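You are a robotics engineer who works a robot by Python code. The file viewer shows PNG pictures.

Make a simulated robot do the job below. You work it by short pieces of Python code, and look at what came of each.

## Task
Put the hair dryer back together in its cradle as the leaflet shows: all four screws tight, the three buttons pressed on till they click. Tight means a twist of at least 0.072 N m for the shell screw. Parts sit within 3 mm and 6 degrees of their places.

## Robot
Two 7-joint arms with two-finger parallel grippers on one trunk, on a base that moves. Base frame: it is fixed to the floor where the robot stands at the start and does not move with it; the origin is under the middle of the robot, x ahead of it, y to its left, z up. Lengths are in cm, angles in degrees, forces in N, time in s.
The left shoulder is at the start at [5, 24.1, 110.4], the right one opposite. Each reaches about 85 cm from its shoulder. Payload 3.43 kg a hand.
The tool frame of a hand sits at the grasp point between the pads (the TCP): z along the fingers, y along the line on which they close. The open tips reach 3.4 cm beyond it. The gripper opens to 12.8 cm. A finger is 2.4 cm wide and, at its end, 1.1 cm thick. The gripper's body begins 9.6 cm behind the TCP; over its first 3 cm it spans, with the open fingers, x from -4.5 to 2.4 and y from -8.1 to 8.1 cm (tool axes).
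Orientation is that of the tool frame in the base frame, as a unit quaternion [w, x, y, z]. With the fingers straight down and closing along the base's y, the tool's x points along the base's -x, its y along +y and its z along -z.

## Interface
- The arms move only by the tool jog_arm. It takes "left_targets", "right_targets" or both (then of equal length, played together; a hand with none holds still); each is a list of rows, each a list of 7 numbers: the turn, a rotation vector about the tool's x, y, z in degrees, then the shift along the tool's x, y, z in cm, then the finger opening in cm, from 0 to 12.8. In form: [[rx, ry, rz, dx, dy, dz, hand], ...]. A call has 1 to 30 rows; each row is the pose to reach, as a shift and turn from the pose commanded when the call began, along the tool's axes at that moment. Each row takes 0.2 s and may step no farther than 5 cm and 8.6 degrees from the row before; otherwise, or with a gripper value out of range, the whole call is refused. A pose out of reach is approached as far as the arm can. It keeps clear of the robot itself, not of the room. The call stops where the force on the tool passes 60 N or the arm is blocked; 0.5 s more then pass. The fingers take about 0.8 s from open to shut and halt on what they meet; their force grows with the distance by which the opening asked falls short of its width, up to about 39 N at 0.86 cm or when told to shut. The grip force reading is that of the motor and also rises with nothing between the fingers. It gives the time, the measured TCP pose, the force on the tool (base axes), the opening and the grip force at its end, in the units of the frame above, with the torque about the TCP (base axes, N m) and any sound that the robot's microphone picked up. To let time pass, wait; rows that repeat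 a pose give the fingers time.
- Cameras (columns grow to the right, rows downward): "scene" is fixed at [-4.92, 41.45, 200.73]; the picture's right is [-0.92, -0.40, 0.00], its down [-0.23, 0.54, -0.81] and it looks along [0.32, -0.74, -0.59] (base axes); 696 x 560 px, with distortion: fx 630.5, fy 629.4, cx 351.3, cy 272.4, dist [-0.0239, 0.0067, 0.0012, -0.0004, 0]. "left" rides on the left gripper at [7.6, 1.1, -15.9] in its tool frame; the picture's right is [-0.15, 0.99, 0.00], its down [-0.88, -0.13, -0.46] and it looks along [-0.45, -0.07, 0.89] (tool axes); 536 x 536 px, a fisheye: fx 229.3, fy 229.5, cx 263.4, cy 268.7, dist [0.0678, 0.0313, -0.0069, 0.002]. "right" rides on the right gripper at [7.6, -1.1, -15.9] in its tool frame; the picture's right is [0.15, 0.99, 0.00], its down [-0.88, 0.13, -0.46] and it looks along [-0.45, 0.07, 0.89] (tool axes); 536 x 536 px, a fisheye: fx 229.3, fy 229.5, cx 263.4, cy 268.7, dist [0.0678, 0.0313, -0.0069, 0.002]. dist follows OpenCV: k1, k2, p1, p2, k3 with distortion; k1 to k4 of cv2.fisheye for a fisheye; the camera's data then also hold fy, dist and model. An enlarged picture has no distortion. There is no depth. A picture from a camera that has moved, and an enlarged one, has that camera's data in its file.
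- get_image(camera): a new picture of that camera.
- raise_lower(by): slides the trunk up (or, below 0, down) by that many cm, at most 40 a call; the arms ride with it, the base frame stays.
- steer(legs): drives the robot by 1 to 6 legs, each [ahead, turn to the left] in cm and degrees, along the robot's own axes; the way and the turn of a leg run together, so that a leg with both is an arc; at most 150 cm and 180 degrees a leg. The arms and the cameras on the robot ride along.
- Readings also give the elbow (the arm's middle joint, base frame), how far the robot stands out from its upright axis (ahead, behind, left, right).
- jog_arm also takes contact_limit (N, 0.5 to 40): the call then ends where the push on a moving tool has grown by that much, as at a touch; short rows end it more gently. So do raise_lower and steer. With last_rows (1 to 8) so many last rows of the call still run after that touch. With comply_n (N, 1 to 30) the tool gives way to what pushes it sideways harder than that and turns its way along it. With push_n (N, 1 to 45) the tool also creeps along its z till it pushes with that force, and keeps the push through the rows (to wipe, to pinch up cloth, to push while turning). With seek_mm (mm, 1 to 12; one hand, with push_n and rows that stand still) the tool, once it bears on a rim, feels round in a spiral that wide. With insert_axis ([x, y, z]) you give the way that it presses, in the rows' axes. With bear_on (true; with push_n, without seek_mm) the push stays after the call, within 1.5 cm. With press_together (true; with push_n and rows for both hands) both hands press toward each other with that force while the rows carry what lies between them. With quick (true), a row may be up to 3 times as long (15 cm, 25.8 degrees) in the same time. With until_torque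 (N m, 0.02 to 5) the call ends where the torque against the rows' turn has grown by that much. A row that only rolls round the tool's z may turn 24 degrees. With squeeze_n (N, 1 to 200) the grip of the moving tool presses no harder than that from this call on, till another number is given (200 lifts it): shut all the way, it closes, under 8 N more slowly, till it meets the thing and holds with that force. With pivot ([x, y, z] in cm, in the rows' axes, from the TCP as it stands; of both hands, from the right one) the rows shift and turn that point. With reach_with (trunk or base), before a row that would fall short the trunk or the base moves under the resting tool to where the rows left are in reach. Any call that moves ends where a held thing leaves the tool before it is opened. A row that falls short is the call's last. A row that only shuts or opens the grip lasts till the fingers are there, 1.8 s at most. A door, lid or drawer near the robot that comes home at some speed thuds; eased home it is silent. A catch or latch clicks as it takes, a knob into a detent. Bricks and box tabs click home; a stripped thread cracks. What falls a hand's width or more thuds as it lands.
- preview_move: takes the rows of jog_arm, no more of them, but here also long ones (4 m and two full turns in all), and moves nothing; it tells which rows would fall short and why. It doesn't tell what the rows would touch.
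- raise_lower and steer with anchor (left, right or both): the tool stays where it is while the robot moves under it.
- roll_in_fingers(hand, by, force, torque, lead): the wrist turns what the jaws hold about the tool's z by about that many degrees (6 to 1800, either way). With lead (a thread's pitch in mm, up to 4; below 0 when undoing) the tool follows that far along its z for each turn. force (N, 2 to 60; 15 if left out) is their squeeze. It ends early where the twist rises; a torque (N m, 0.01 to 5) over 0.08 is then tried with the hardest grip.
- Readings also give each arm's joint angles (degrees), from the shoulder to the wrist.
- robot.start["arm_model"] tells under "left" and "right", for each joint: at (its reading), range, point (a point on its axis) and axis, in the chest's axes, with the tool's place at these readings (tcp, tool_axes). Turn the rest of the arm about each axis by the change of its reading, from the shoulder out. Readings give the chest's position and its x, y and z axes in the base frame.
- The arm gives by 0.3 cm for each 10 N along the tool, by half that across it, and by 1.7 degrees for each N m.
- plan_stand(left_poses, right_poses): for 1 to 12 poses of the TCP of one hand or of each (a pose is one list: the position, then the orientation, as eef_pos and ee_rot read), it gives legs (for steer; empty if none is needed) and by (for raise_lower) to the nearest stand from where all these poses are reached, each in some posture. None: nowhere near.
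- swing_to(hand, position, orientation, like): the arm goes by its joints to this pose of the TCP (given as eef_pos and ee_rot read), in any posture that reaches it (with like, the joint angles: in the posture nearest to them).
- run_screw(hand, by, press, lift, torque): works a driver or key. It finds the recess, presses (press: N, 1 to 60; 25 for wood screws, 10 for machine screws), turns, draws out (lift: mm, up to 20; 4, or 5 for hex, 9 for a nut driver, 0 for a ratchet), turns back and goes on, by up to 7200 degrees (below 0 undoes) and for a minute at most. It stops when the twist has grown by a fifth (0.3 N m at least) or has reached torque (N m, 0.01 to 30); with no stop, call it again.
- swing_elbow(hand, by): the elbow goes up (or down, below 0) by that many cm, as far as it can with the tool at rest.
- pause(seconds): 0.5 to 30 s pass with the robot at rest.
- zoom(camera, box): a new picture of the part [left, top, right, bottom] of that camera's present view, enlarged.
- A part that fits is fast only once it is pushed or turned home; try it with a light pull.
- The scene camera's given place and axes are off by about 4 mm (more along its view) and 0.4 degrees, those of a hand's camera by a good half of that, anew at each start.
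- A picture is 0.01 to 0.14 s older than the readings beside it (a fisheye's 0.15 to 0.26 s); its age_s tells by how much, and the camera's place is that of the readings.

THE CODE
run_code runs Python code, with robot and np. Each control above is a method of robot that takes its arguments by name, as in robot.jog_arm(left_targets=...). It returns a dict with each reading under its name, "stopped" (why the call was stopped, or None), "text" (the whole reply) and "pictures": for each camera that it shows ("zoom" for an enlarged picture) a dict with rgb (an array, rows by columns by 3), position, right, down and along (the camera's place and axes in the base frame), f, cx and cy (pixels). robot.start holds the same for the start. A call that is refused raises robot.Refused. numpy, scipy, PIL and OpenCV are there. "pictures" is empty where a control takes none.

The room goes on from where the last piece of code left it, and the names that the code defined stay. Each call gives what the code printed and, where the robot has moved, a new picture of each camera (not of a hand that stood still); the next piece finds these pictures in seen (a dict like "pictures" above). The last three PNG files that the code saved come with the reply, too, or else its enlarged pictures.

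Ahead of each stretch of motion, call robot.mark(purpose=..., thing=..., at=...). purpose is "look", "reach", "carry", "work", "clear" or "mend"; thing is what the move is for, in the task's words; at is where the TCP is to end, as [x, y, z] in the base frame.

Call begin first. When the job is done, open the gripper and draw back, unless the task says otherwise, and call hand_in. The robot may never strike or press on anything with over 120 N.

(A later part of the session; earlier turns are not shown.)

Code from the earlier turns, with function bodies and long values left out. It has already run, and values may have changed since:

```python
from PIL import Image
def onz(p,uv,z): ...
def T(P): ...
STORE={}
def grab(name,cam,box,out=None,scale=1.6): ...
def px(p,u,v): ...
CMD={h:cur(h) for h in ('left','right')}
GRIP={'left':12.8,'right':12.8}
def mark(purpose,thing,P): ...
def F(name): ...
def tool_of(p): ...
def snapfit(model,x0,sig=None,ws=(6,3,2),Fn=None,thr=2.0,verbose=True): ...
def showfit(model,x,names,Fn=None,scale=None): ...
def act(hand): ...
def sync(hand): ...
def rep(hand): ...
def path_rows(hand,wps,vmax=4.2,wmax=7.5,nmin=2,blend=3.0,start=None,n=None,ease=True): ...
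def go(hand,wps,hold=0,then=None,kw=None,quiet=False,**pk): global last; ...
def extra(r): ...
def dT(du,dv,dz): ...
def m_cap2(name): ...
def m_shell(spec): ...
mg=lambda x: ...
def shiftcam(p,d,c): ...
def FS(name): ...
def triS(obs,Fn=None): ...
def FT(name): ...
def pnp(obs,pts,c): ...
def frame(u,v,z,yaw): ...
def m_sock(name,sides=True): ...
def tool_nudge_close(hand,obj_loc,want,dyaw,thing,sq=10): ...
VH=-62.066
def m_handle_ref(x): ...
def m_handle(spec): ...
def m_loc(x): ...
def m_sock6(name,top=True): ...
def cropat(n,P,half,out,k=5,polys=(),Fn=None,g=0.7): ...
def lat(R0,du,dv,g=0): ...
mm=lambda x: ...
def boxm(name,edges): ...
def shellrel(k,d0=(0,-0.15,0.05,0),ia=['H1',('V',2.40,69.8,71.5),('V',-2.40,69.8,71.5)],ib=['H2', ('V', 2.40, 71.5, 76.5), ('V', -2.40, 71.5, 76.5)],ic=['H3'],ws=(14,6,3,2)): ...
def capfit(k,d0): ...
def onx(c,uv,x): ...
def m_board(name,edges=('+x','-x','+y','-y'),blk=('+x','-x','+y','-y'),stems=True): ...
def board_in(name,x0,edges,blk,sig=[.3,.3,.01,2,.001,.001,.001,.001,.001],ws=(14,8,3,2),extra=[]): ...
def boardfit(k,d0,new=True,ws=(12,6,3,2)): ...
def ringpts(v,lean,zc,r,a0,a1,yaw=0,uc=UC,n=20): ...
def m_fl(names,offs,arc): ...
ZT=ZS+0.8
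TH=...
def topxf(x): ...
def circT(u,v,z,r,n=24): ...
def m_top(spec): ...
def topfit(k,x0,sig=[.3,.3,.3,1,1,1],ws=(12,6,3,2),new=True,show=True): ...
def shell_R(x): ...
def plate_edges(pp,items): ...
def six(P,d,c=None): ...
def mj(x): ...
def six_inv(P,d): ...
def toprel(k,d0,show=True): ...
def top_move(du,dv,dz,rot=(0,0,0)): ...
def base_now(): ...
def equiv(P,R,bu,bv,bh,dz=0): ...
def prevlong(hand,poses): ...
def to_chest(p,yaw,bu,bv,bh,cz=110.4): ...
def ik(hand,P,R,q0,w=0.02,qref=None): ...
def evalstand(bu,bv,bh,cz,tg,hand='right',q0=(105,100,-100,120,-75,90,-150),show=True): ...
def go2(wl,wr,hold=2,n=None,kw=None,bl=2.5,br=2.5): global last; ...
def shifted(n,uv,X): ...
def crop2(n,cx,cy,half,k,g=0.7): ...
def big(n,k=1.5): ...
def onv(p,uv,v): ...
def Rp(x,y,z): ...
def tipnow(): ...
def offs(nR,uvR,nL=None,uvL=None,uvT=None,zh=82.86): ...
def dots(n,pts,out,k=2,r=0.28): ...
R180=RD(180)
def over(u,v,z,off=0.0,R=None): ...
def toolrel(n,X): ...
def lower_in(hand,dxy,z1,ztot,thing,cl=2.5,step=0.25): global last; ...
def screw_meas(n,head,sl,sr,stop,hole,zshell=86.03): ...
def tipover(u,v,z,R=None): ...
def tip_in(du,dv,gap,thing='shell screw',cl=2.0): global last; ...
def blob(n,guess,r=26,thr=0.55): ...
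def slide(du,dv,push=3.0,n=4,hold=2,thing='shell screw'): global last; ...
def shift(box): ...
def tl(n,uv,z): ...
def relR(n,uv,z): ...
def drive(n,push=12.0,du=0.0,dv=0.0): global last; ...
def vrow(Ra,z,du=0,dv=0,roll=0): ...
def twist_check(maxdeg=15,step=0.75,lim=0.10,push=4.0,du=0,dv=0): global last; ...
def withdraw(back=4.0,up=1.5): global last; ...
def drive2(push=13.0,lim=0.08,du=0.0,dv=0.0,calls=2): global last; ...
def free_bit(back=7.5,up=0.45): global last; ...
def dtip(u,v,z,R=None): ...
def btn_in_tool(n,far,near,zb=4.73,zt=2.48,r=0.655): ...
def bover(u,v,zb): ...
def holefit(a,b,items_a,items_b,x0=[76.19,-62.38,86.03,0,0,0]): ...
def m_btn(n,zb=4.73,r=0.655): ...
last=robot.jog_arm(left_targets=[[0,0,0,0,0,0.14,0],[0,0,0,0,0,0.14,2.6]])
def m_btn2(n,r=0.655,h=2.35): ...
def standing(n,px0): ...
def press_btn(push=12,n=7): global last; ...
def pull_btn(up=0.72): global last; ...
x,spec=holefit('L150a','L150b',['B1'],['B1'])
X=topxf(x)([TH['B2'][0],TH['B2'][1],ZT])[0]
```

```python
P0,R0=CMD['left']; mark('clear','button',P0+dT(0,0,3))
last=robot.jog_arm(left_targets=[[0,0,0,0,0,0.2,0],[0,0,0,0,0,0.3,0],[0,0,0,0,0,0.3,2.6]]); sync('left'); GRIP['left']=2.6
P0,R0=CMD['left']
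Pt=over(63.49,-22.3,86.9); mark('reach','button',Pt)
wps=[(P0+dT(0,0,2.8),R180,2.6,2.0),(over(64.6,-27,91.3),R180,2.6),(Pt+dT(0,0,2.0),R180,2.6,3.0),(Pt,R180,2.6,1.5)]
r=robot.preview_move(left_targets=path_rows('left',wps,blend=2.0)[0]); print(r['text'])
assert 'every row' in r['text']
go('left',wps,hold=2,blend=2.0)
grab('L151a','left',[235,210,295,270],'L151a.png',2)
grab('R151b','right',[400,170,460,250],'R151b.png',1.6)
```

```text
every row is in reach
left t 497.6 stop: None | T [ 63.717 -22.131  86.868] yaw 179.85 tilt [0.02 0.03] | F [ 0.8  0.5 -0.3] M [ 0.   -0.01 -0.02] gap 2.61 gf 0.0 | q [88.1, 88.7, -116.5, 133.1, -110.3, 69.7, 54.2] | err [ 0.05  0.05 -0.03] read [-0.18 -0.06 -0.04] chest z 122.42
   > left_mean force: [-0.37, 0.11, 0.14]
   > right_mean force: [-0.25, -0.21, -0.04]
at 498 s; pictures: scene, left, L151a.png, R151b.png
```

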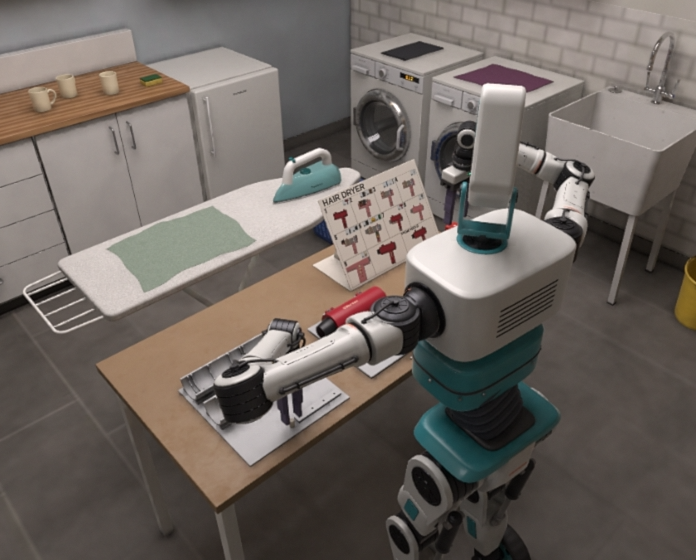

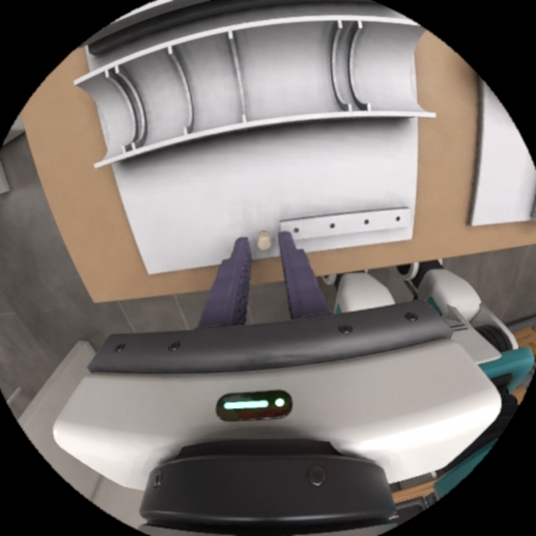

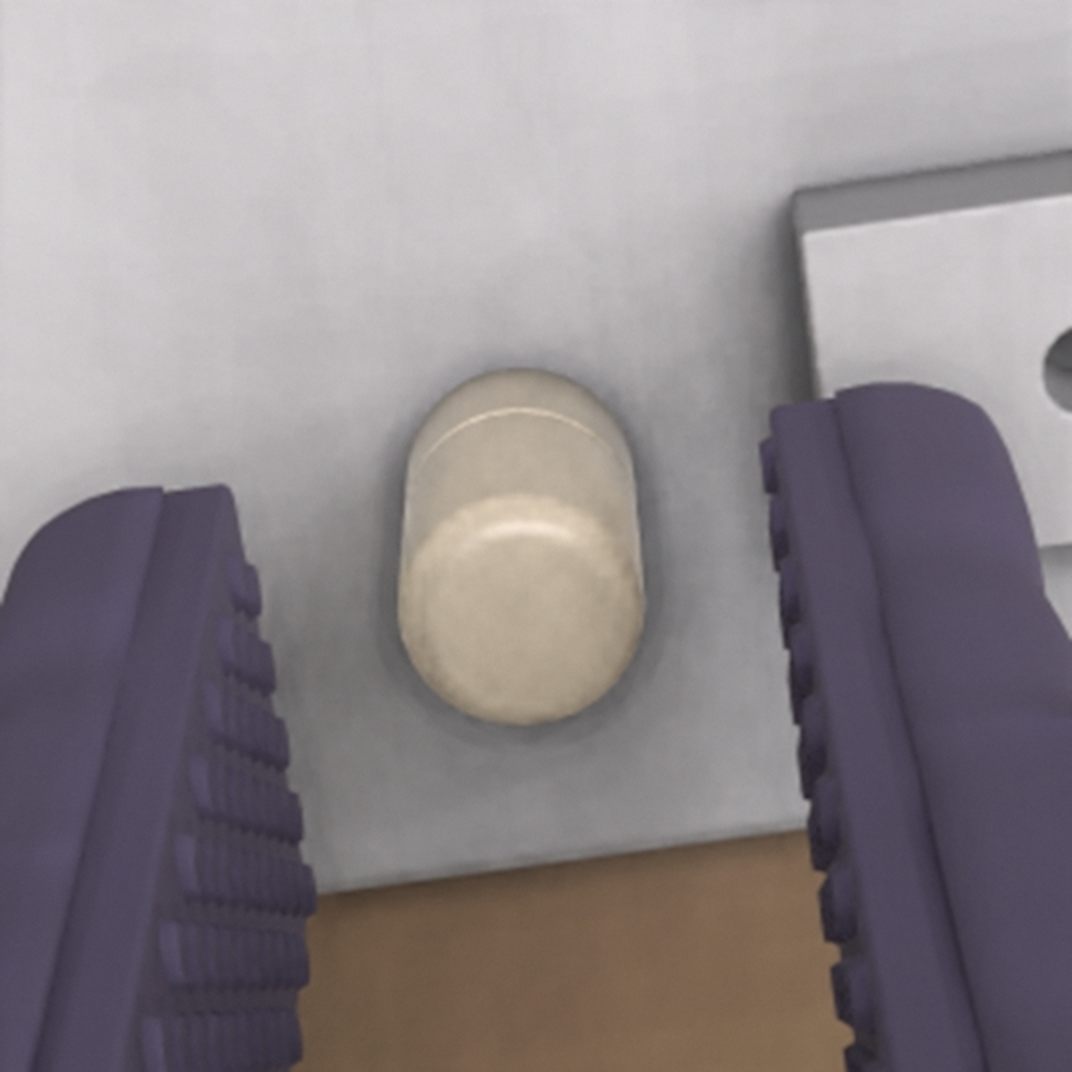

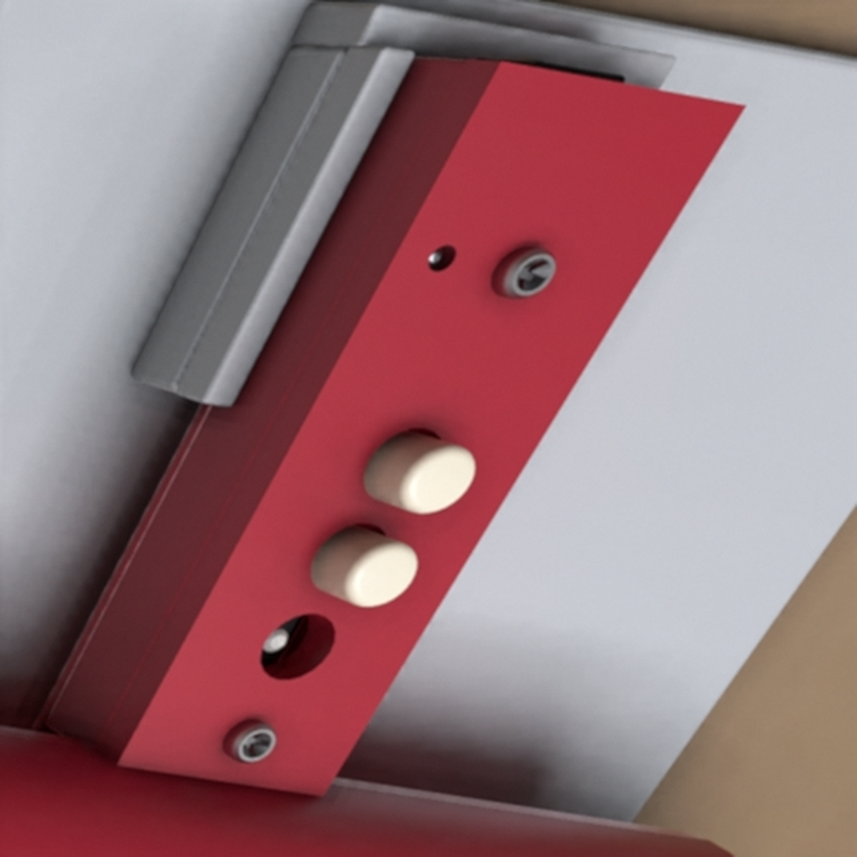

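```python
xb=standing('L151a',(522,606))
tool_nudge_close('left',(xb[0],xb[1],xb[2]-2.35),(-0.18,0.135,2.52),0,'button',sq=25)
grab('L152a','left',[235,210,295,270],'L152a.png',2)
P,R=tool_of(STORE['L152a']); zb=P[2]-80.77; print('zb',zb)
xb=snapfit(m_btn('L152a',4.87),[-0.2,0.14,-0.2,0.14],sig=[.3,.3,.3,.3],ws=(12,6,3,2))
```

```text
guess [-0.103  0.09   3.868]
fit [-0.155  0.072  6.16 ] | per edge (n,mean,sd): 16/-0.1/0.3 20/0.0/0.2
left t 499.9 stop: None | T [ 63.696 -22.175  85.48 ] yaw 179.96 tilt [-0.08 -0.01] | F [-0.5  0.1 -0.3] M [0.01 0.   0.01] gap 1.19 gf 16.7 | q [86.2, 87.3, -117.6, 131.5, -112.1, 67.3, 54.9] | err [-0.05 -0.11 -0.1 ] read [-0.13 -0.03 -0.14] chest z 122.42
   > left_mean force: [-0.28, -0.02, -0.07]
   > right_mean force: [0.13, 0.01, 0.41]
zb 4.709933671162801
fit [-0.334  0.114 -0.301  0.139] | per edge (n,mean,sd): 14/0.0/0.2 11/-0.1/0.4
at 500 s; pictures: scene, left, L152a.png
```

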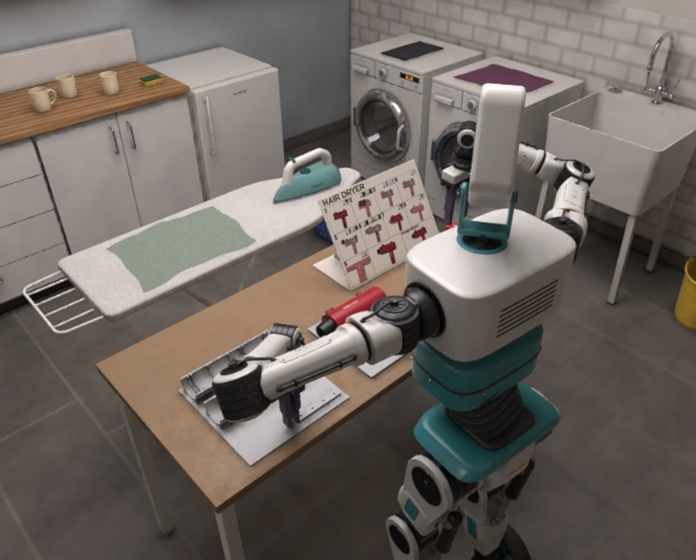

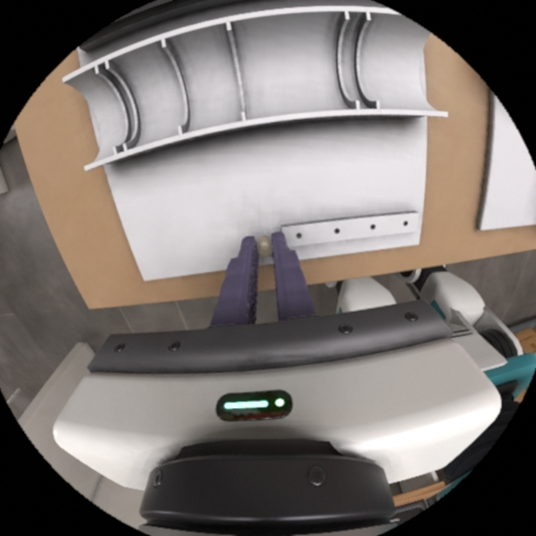

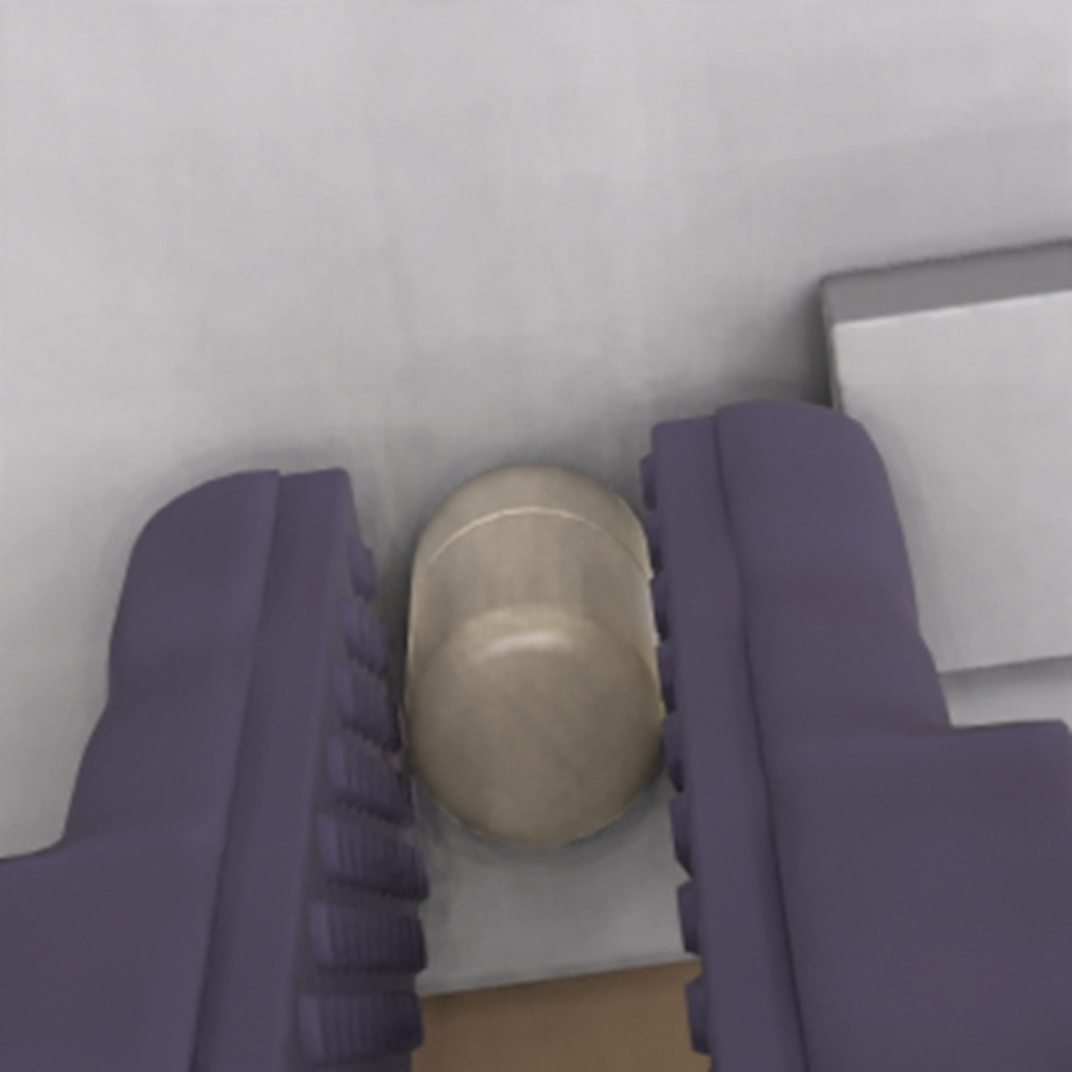

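```python
BT=np.array([-0.28,0.14,4.8])
Pt=bover(74.09,-62.38,86.1+0.6)
P0,R0=CMD['left']; mark('carry','button',bover(74.09,-62.38,84.8))
a=P0+dT(0,0,3.0); b=P0+dT(1.8,-6,7.4); c=Pt+dT(-0.1,2.5,1.6)
go('left',[(a,R180,0,2.2),(b,R180,0),(c,R180,0,3.8),(Pt,R180,0,1.2)],hold=3,blend=2.5)
grab('L153a','left',[235,210,295,270],'L153a.png',2)
grab('L153b','left',[215,195,315,295],'L153b.png',2)
xb=snapfit(m_btn('L153a',4.8),[-0.28,0.14,-0.28,0.14],sig=[.3,.3,.3,.3],ws=(8,4,2))
```

```text
left t 504.0 stop: None | T [ 74.569 -62.165  91.374] yaw 179.90 tilt [-0.19 -0.04] | F [-0.2 -0.5 -0.2] M [0.04 0.02 0.02] gap 1.2 gf 22.2 | q [90.1, 6.1, -103.6, 87.2, -89.1, 76.4, 87.1] | err [ 0.2   0.08 -0.13] read [-0.29  0.03 -0.09] chest z 122.18
   > left_mean force: [-0.06, -0.16, -0.23]
   > right_mean force: [0.19, -0.05, 0.09]
fit [-0.258  0.124 -0.273  0.125] | per edge (n,mean,sd): 13/-0.0/0.3 12/0.0/0.3
at 504 s; pictures: scene, left, L153a.png, L153b.png
```

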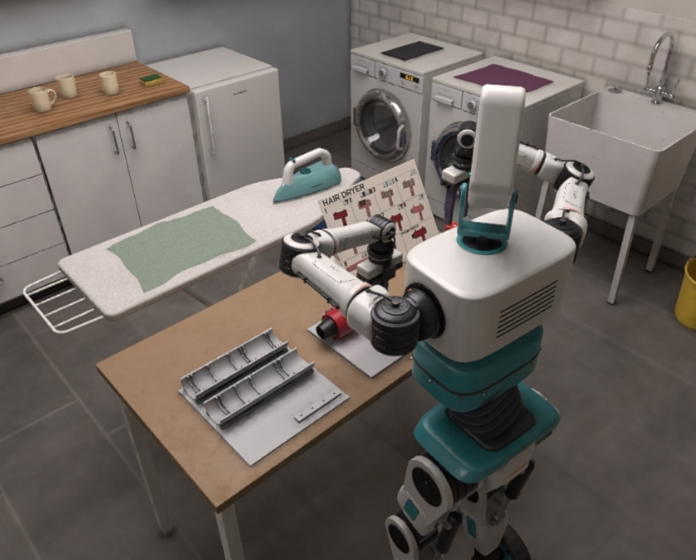

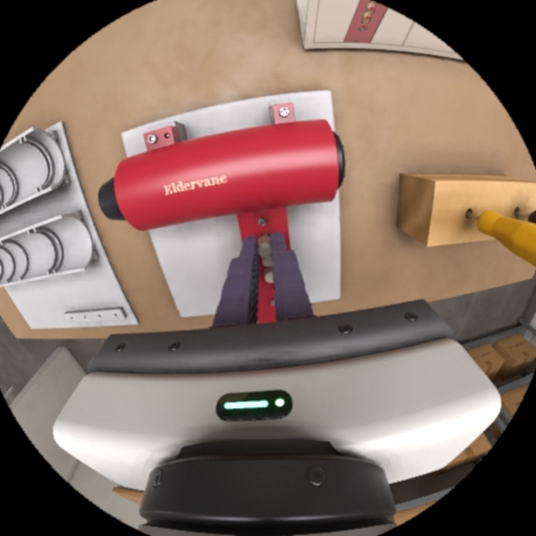

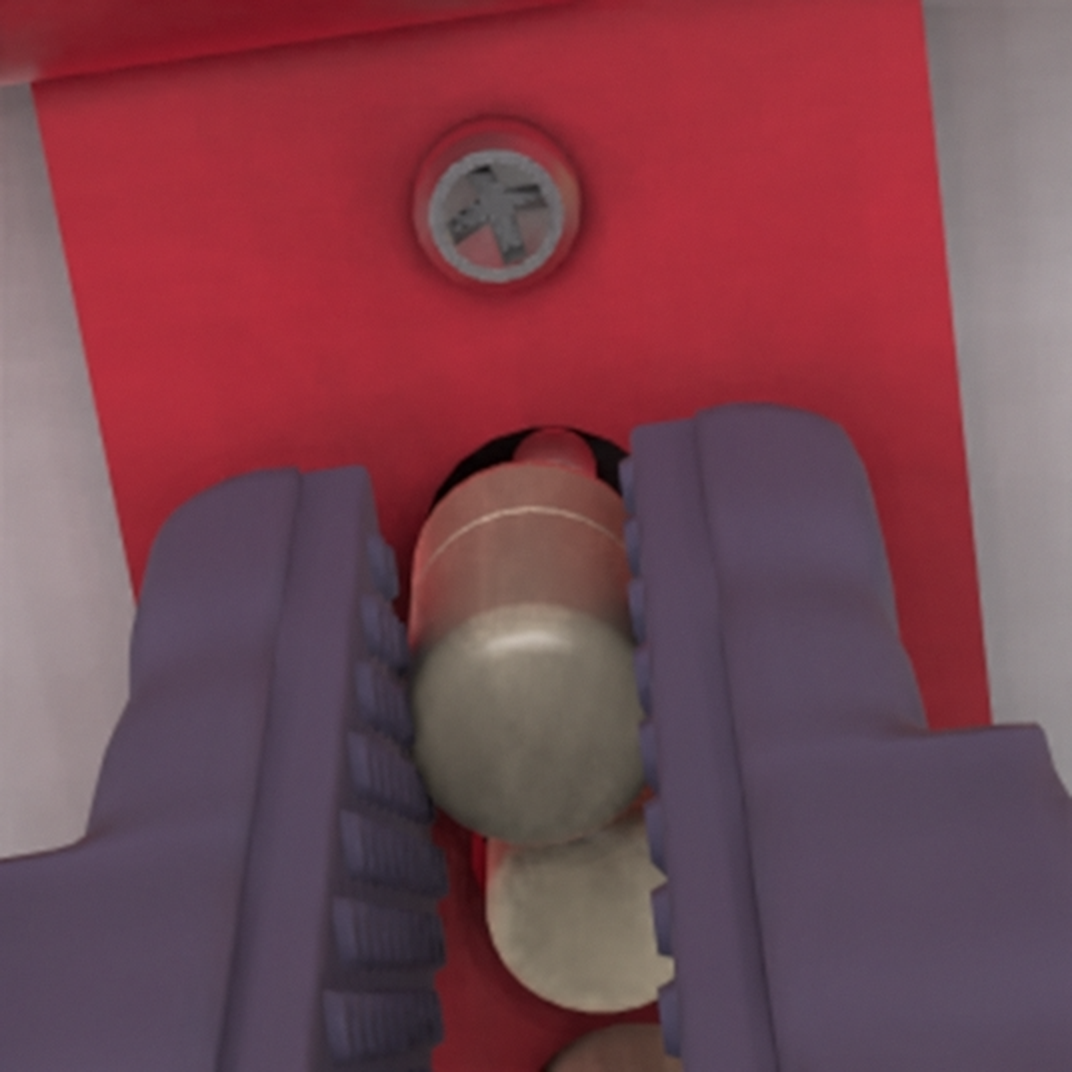

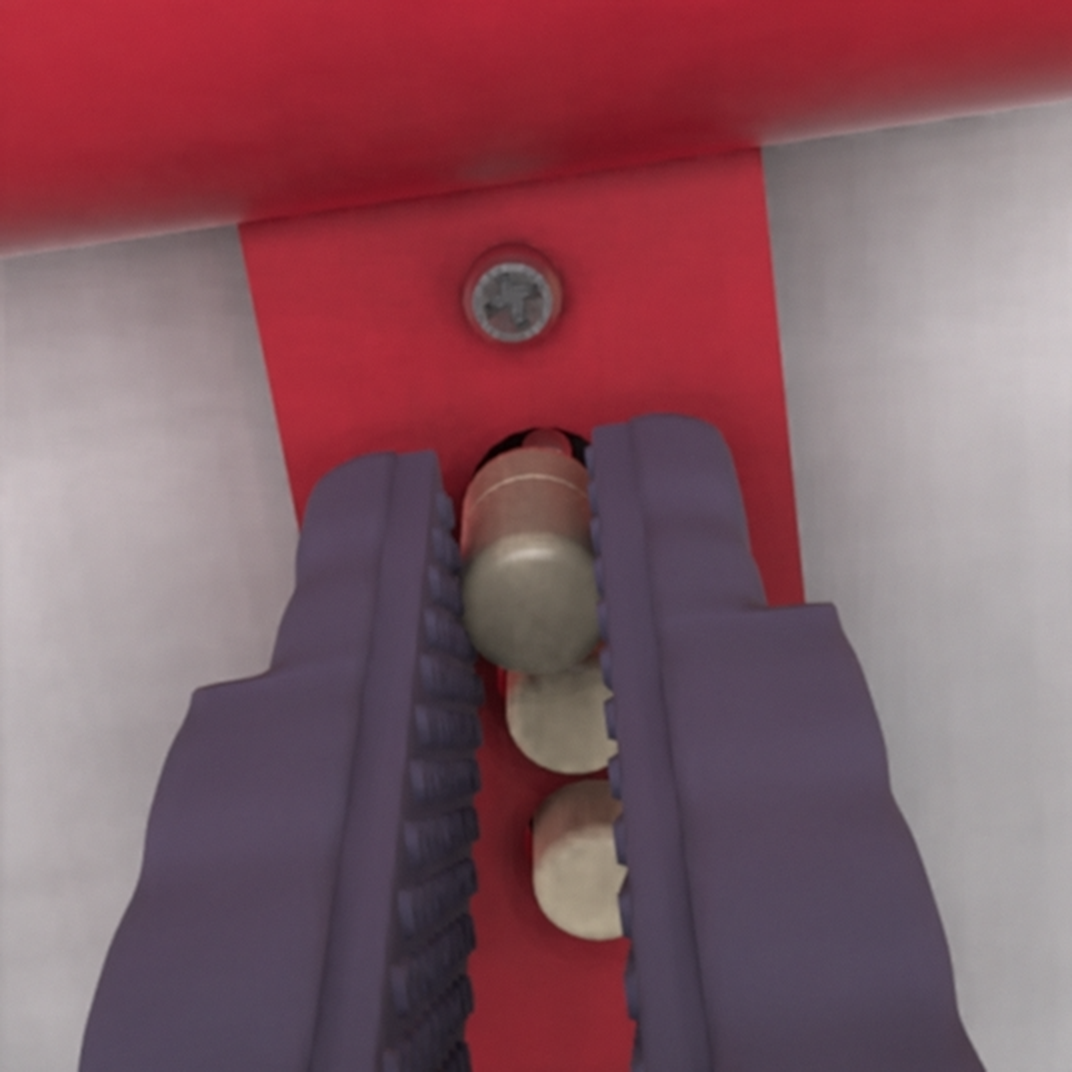

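```python
def m_edge(n):
    def m(y):
        x=[76.14,-62.429,86.114,-0.002,0,0]; f=topxf(x)
        return [(n,f(np.linspace([72.6,VH+y[0],ZT],[74.8,VH+y[0],ZT],12))),(n,f(np.linspace([71.4,VH+y[1],ZT],[74.2,VH+y[1],ZT],12)))]
    return m
for uv in [(60,270),(920,240)]: print(T(onz(F('L147a'),px(STORE['L147a'],*uv),86.114)))
g=[T(onz(F('L147a'),px(STORE['L147a'],*uv),86.114))[1]+62.429 for uv in [(52,270),(919,240)]]
ye=snapfit(m_edge('L147a'),g,ws=(8,4,2))
def m_B1(n):
    def m(x):
        f=topxf(x); a=np.radians(np.linspace(-28,58,14))
        return [(n,f(np.c_[74.1+0.715*np.cos(a),VH+0.715*np.sin(a),np.full(14,ZT)])),
                (n,f(np.linspace([74.6,VH+ye[0],ZT],[76.8,VH+ye[0],ZT],12))),(n,f(np.linspace([73.4,VH+ye[1],ZT],[76.2,VH+ye[1],ZT],12)))]
    return m
x=snapfit(m_B1('L153a'),[76.25,-62.38,86.05,0,0,0],sig=[1,1,0.3,0.5,0.01,0.01],ws=(12,6,3,2))
X=topxf(x)([74.1,VH,ZT])[0]; print(toolrel('L153a',X).round(3))
showfit(m_B1('L153a'),x,['L153a'])
```

```text
[ 73.871 -60.101  86.114]
[ 73.343 -64.817  86.114]
fit [ 2.384 -2.385] | per edge (n,mean,sd): 12/0.0/0.0 12/0.1/0.2
fit [ 76.313 -62.394  86.133  -0.219   0.     -0.   ] | per edge (n,mean,sd): 13/-0.1/0.5 12/0.0/0.0 12/0.0/0.2
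[-0.3    0.217  5.242]
at 504 s; pictures: z1.png
```

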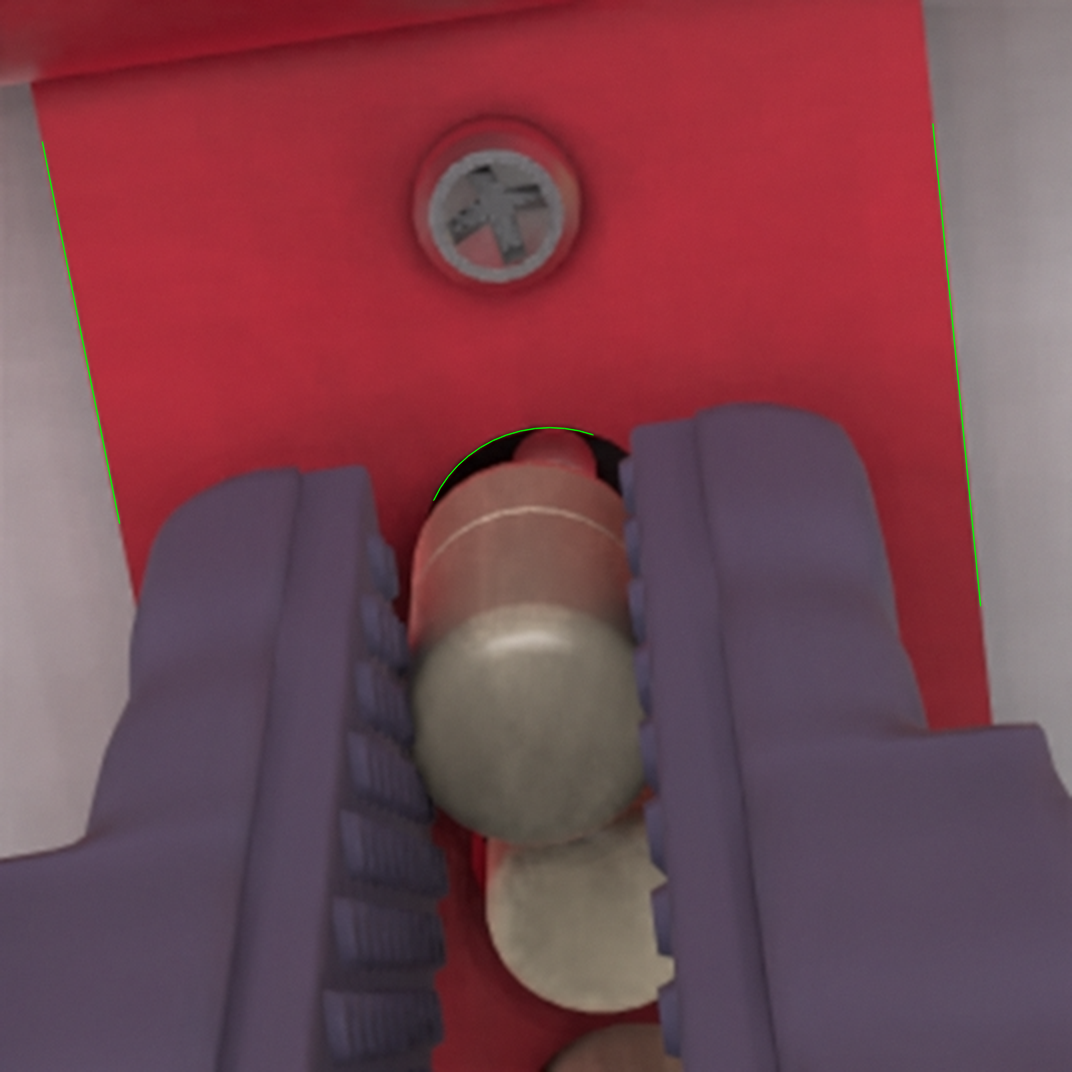

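```python
lower_in('left',(-0.035,0.085),0.22,1.45,'button',cl=2.5,step=0.22)
grab('L154a','left',[235,210,295,270],'L154a.png',2)
x=snapfit(m_B1('L154a'),[76.2,-62.38,86.1,0,0,0],sig=[1,1,0.3,0.5,0.01,0.01],ws=(12,6,3,2))
X=topxf(x)([74.1,VH,ZT])[0]; print(toolrel('L154a',X).round(3))
```

```text
left t 506.0 stop: stopped in row 7 (left hand): the force on the tool changed by as much as was asked; the commanded pose now lies on the row's line, as far along as the tool got | T [ 74.388 -62.281  90.503] yaw 179.88 tilt [-0.09  0.06] | F [ 0.3 -0.4  0.3] M [0.01 0.03 0.02] gap 1.2 gf 22.6 | q [89.3, 5.6, -104.1, 86.5, -89.7, 75.8, 87.1] | err [0. 0. 0.] read [-0.01 -0.12 -0.04] chest z 122.17
   > stopped in row 7 (left hand): the force on the tool changed by as much as was asked; the commanded pose now lies on the row's line, as far along as the tool got
went (tool) [-0.18  0.12  0.87]
fit [ 75.757 -62.342  84.705  -0.283  -0.     -0.   ] | per edge (n,mean,sd): 14/-0.0/0.5 0 12/-0.0/0.1
[-0.684  0.056  5.799]
at 506 s; pictures: scene, left, L154a.png
```

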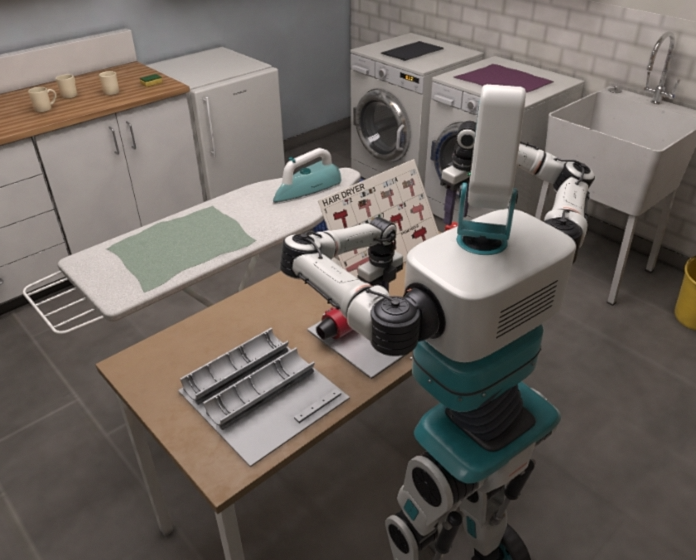

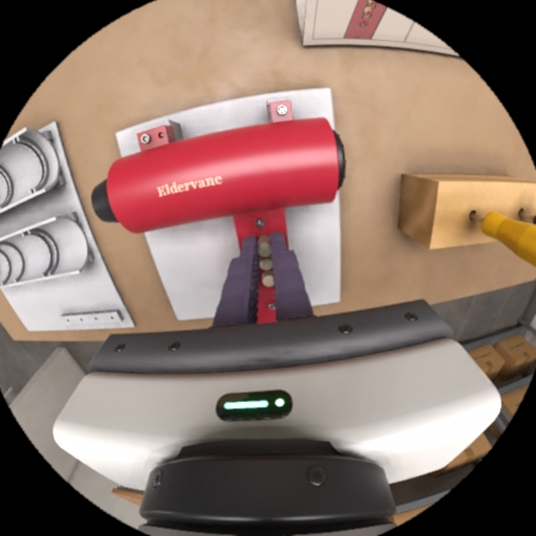

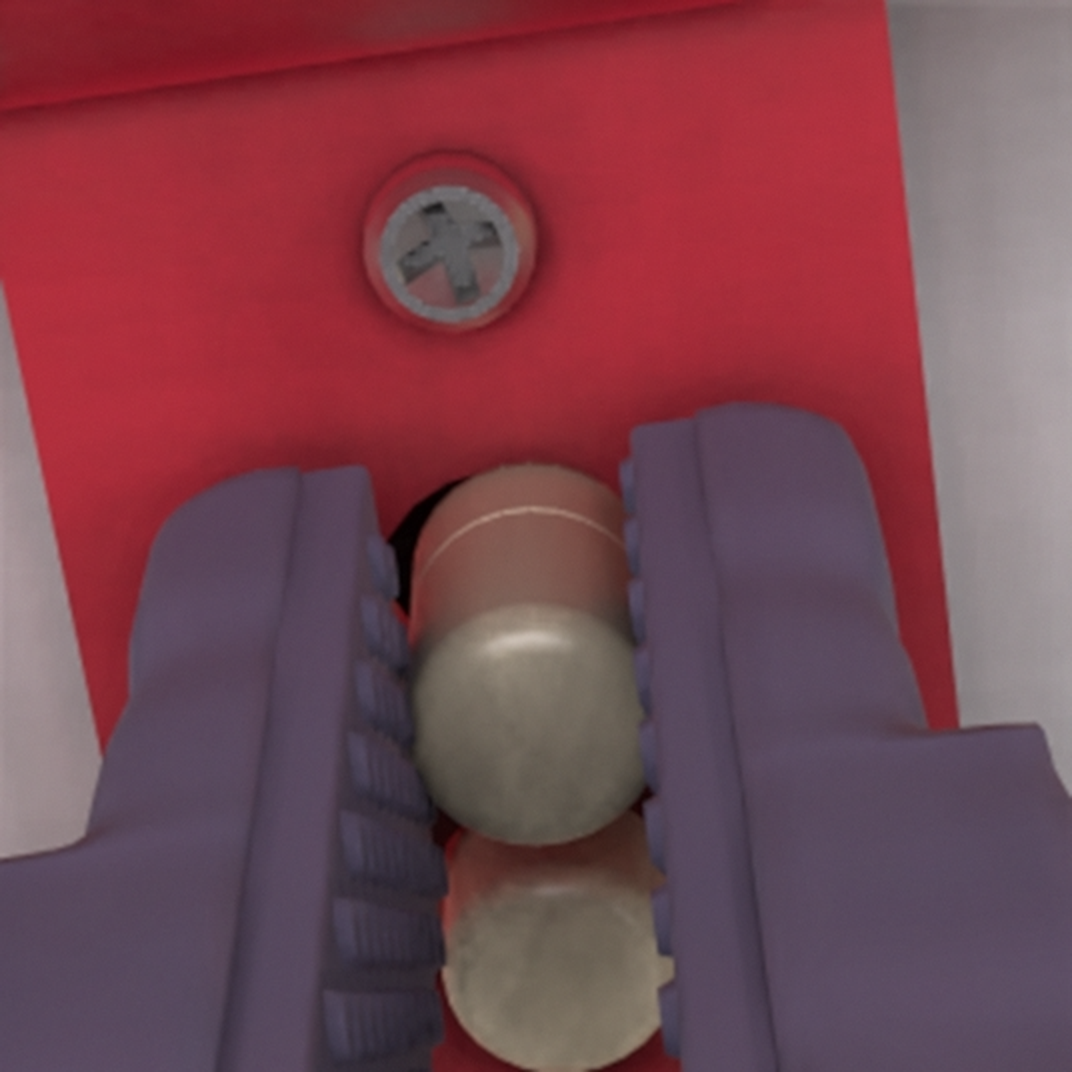

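```python
def m_B1b(n):
    def m(x):
        f=topxf(x); a=np.radians(np.linspace(14,52,10))
        return [(n,f(np.c_[74.1+0.715*np.cos(a),VH+0.715*np.sin(a),np.full(10,ZT)])),
                (n,f(np.linspace([73.8,VH+ye[0],ZT],[75.7,VH+ye[0],ZT],12))),(n,f(np.linspace([73.4,VH+ye[1],ZT],[76.2,VH+ye[1],ZT],12)))]
    return m
P,R=tool_of(STORE['L154a']); t=T(P)
x=snapfit(m_B1b('L154a'),[t[0]-0.33+2.062,t[1]-0.0,t[2]-4.6,-0.2,0,0],sig=[1,1,0.3,0.5,0.01,0.01],ws=(8,4,2))
X=topxf(x)([74.1,VH,ZT])[0]; h=toolrel('L154a',X); print(h.round(3))
xb=snapfit(m_btn('L154a',h[2]),[-0.2,0.13,-0.2,0.13],sig=[.3,.3,.3,.3],ws=(8,4,2))
print('offset',(h[:2]-xb[:2]).round(3))
showfit(lambda x:m_B1b('L154a')(x)+m_top({'L154a':['B1']})(x),x,['L154a'])
```

```text
fit [ 76.194 -62.268  86.052  -0.244   0.     -0.   ] | per edge (n,mean,sd): 9/0.1/0.1 12/-0.0/0.1 12/0.0/0.2
[-0.249 -0.019  4.451]
fit [-0.166  0.121 -0.115  0.149] | per edge (n,mean,sd): 14/-0.1/0.6 13/0.1/0.3
offset [-0.083 -0.14 ]
at 506 s; pictures: z1.png
```

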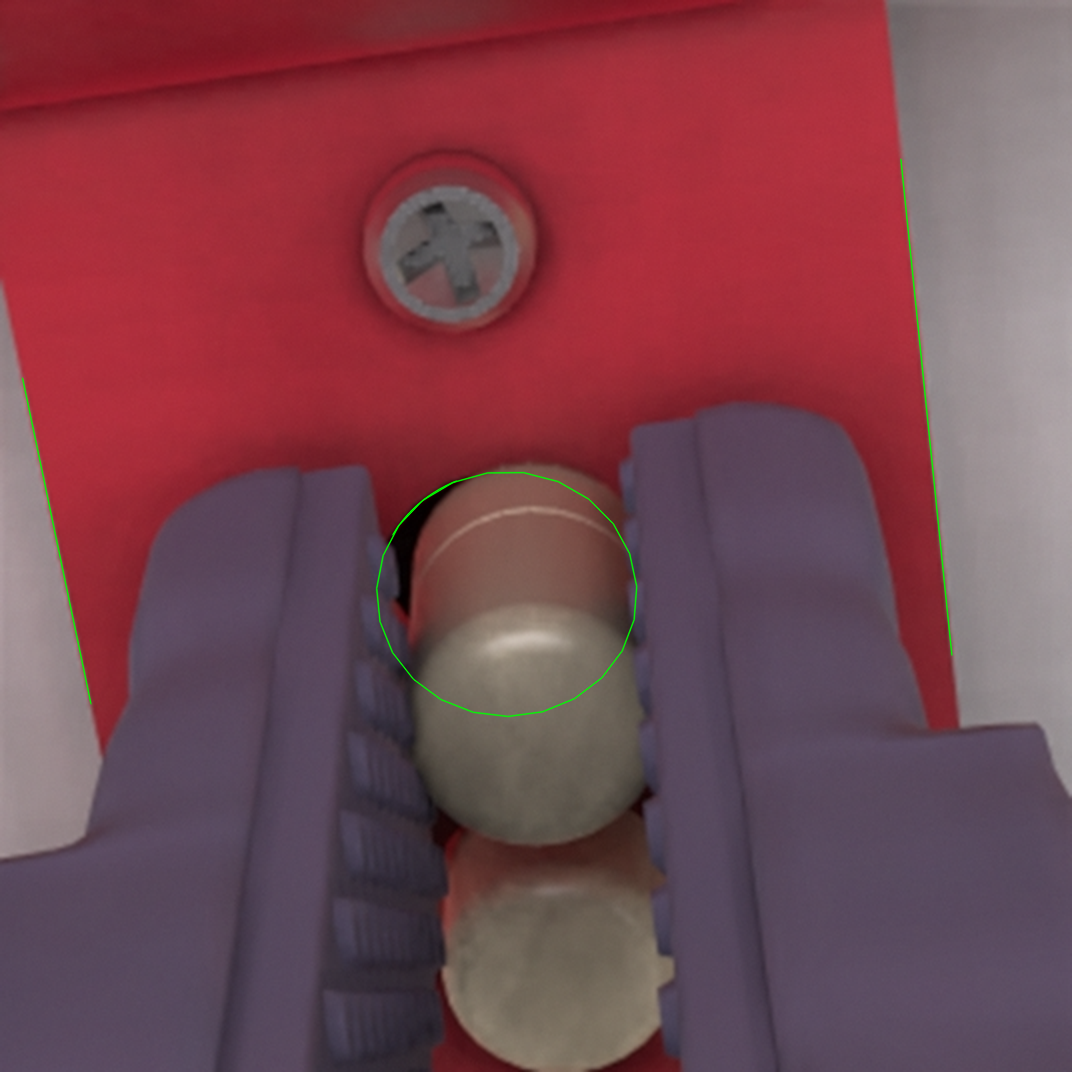

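```python
Pa,Ra=act('left'); mark('carry','button',Pa+dT(-0.05,0.145,-0.9))
rows=[lat(Ra,-0.02,0.055),lat(Ra,-0.04,0.11),lat(Ra,-0.055,0.15)]+[lat(Ra,-0.055,0.15)]*8
last=robot.jog_arm(left_targets=rows,push_n=3); sync('left'); rep('left'); extra(last)
print('went',T(CMD['left'][0]-Pa).round(2))
grab('L155a','left',[235,210,295,270],'L155a.png',2)
```

```text
left t 508.5 stop: None | T [ 74.364 -62.092  90.217] yaw 179.92 tilt [-0.12  0.03] | F [ 0.1 -0.6  0.2] M [ 0.01  0.02 -0.03] gap 1.2 gf 22.2 | q [89.0, 5.8, -104.4, 86.7, -90.1, 75.5, 87.2] | err [0. 0. 0.] read [-0.12 -0.16 -0.19] chest z 122.18
   > left_mean force: [0.11, -0.43, 1.9]
   > right_mean force: [0.23, 0.12, -0.11]
went [-0.02  0.19 -0.29]
at 509 s; pictures: scene, left, L155a.png
```

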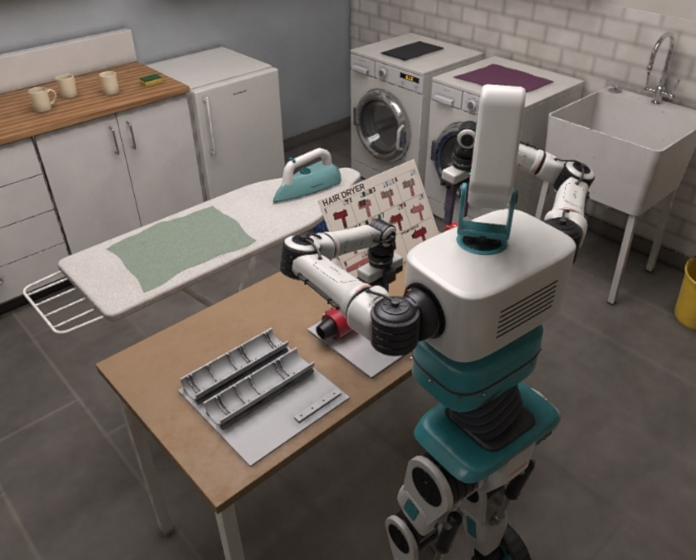

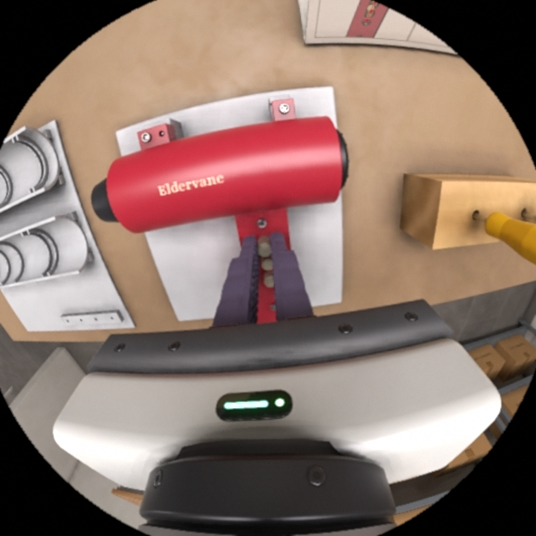

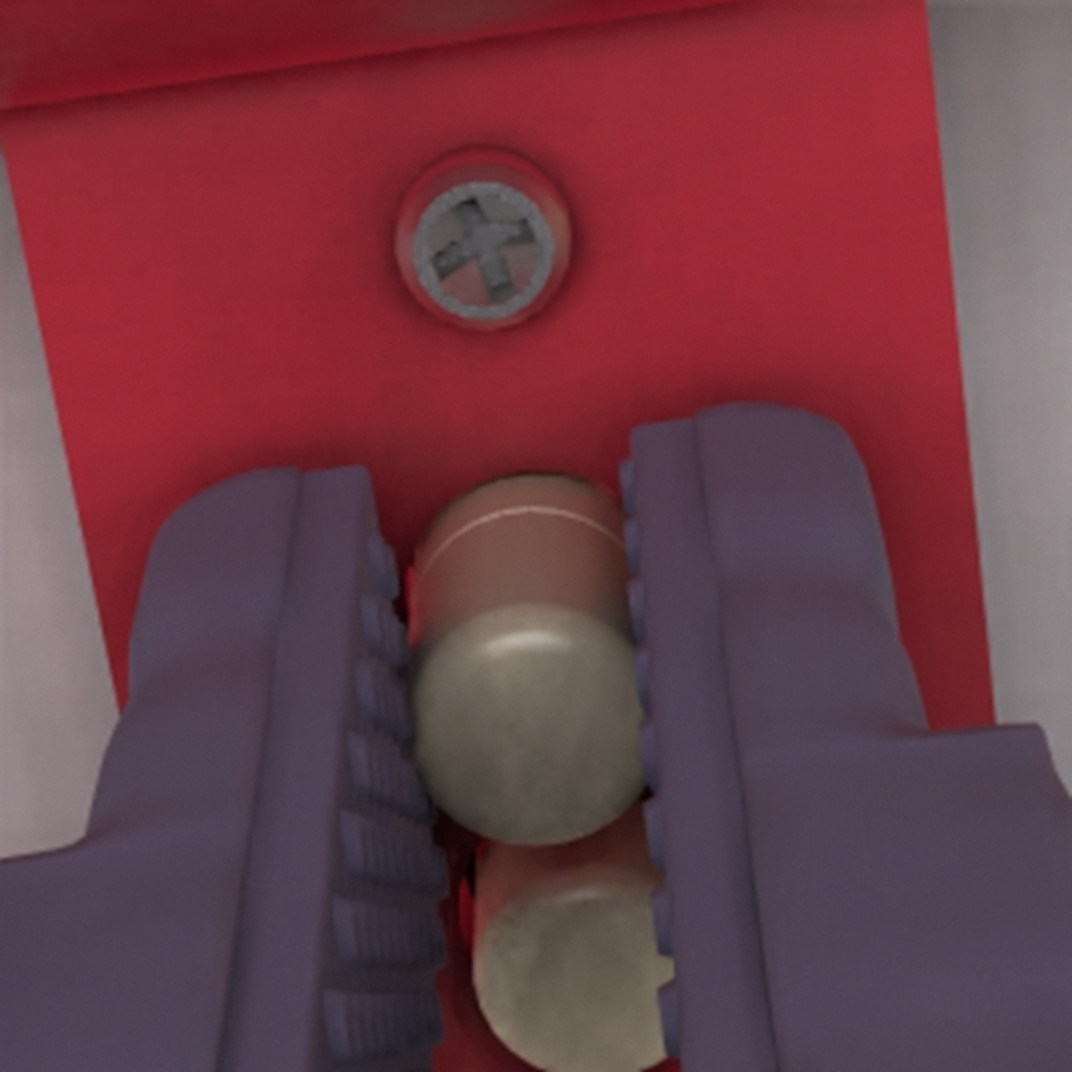

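```python
Pa,Ra=act('left'); mark('carry','button',Pa+dT(0,0,-0.55))
last=robot.jog_arm(left_targets=[[0,0,0,0,0,z,0] for z in (0.18,0.36,0.54,0.54)],contact_limit=4); sync('left'); rep('left'); extra(last)
if not last['stopped']: press_btn()
grab('L156a','left',[235,210,295,270],'L156a.png',2)
```

```text
left t 509.5 stop: None | T [ 74.252 -62.283  89.772] yaw 179.90 tilt [-0.09  0.04] | F [0.1 0.3 0. ] M [ 0.03  0.   -0.01] gap 1.2 gf 22.6 | q [88.4, 5.6, -104.8, 86.4, -90.5, 75.1, 87.2] | err [0. 0. 0.] read [-0.02  0.11 -0.23] chest z 122.18
left t 511.1 stop: None | T [ 74.362 -62.112  89.286] yaw 179.92 tilt [0.03 0.03] | F [-0.9  2.1 11.4] M [ 0.05  0.04 -0.03] gap 1.2 gf 23.1 | q [88.1, 5.4, -104.9, 86.0, -90.8, 74.9, 87.0] | err [0. 0. 0.] read [-0.14 -0.21  0.1 ] chest z 122.32
   > left_mean force: [0.18, 1.42, 10.26]
   > right_mean force: [-0.05, 0.21, 0.05]
   > heard: snap
went [ 0.11  0.17 -0.49]
at 511 s; pictures: scene, left, L156a.png
```

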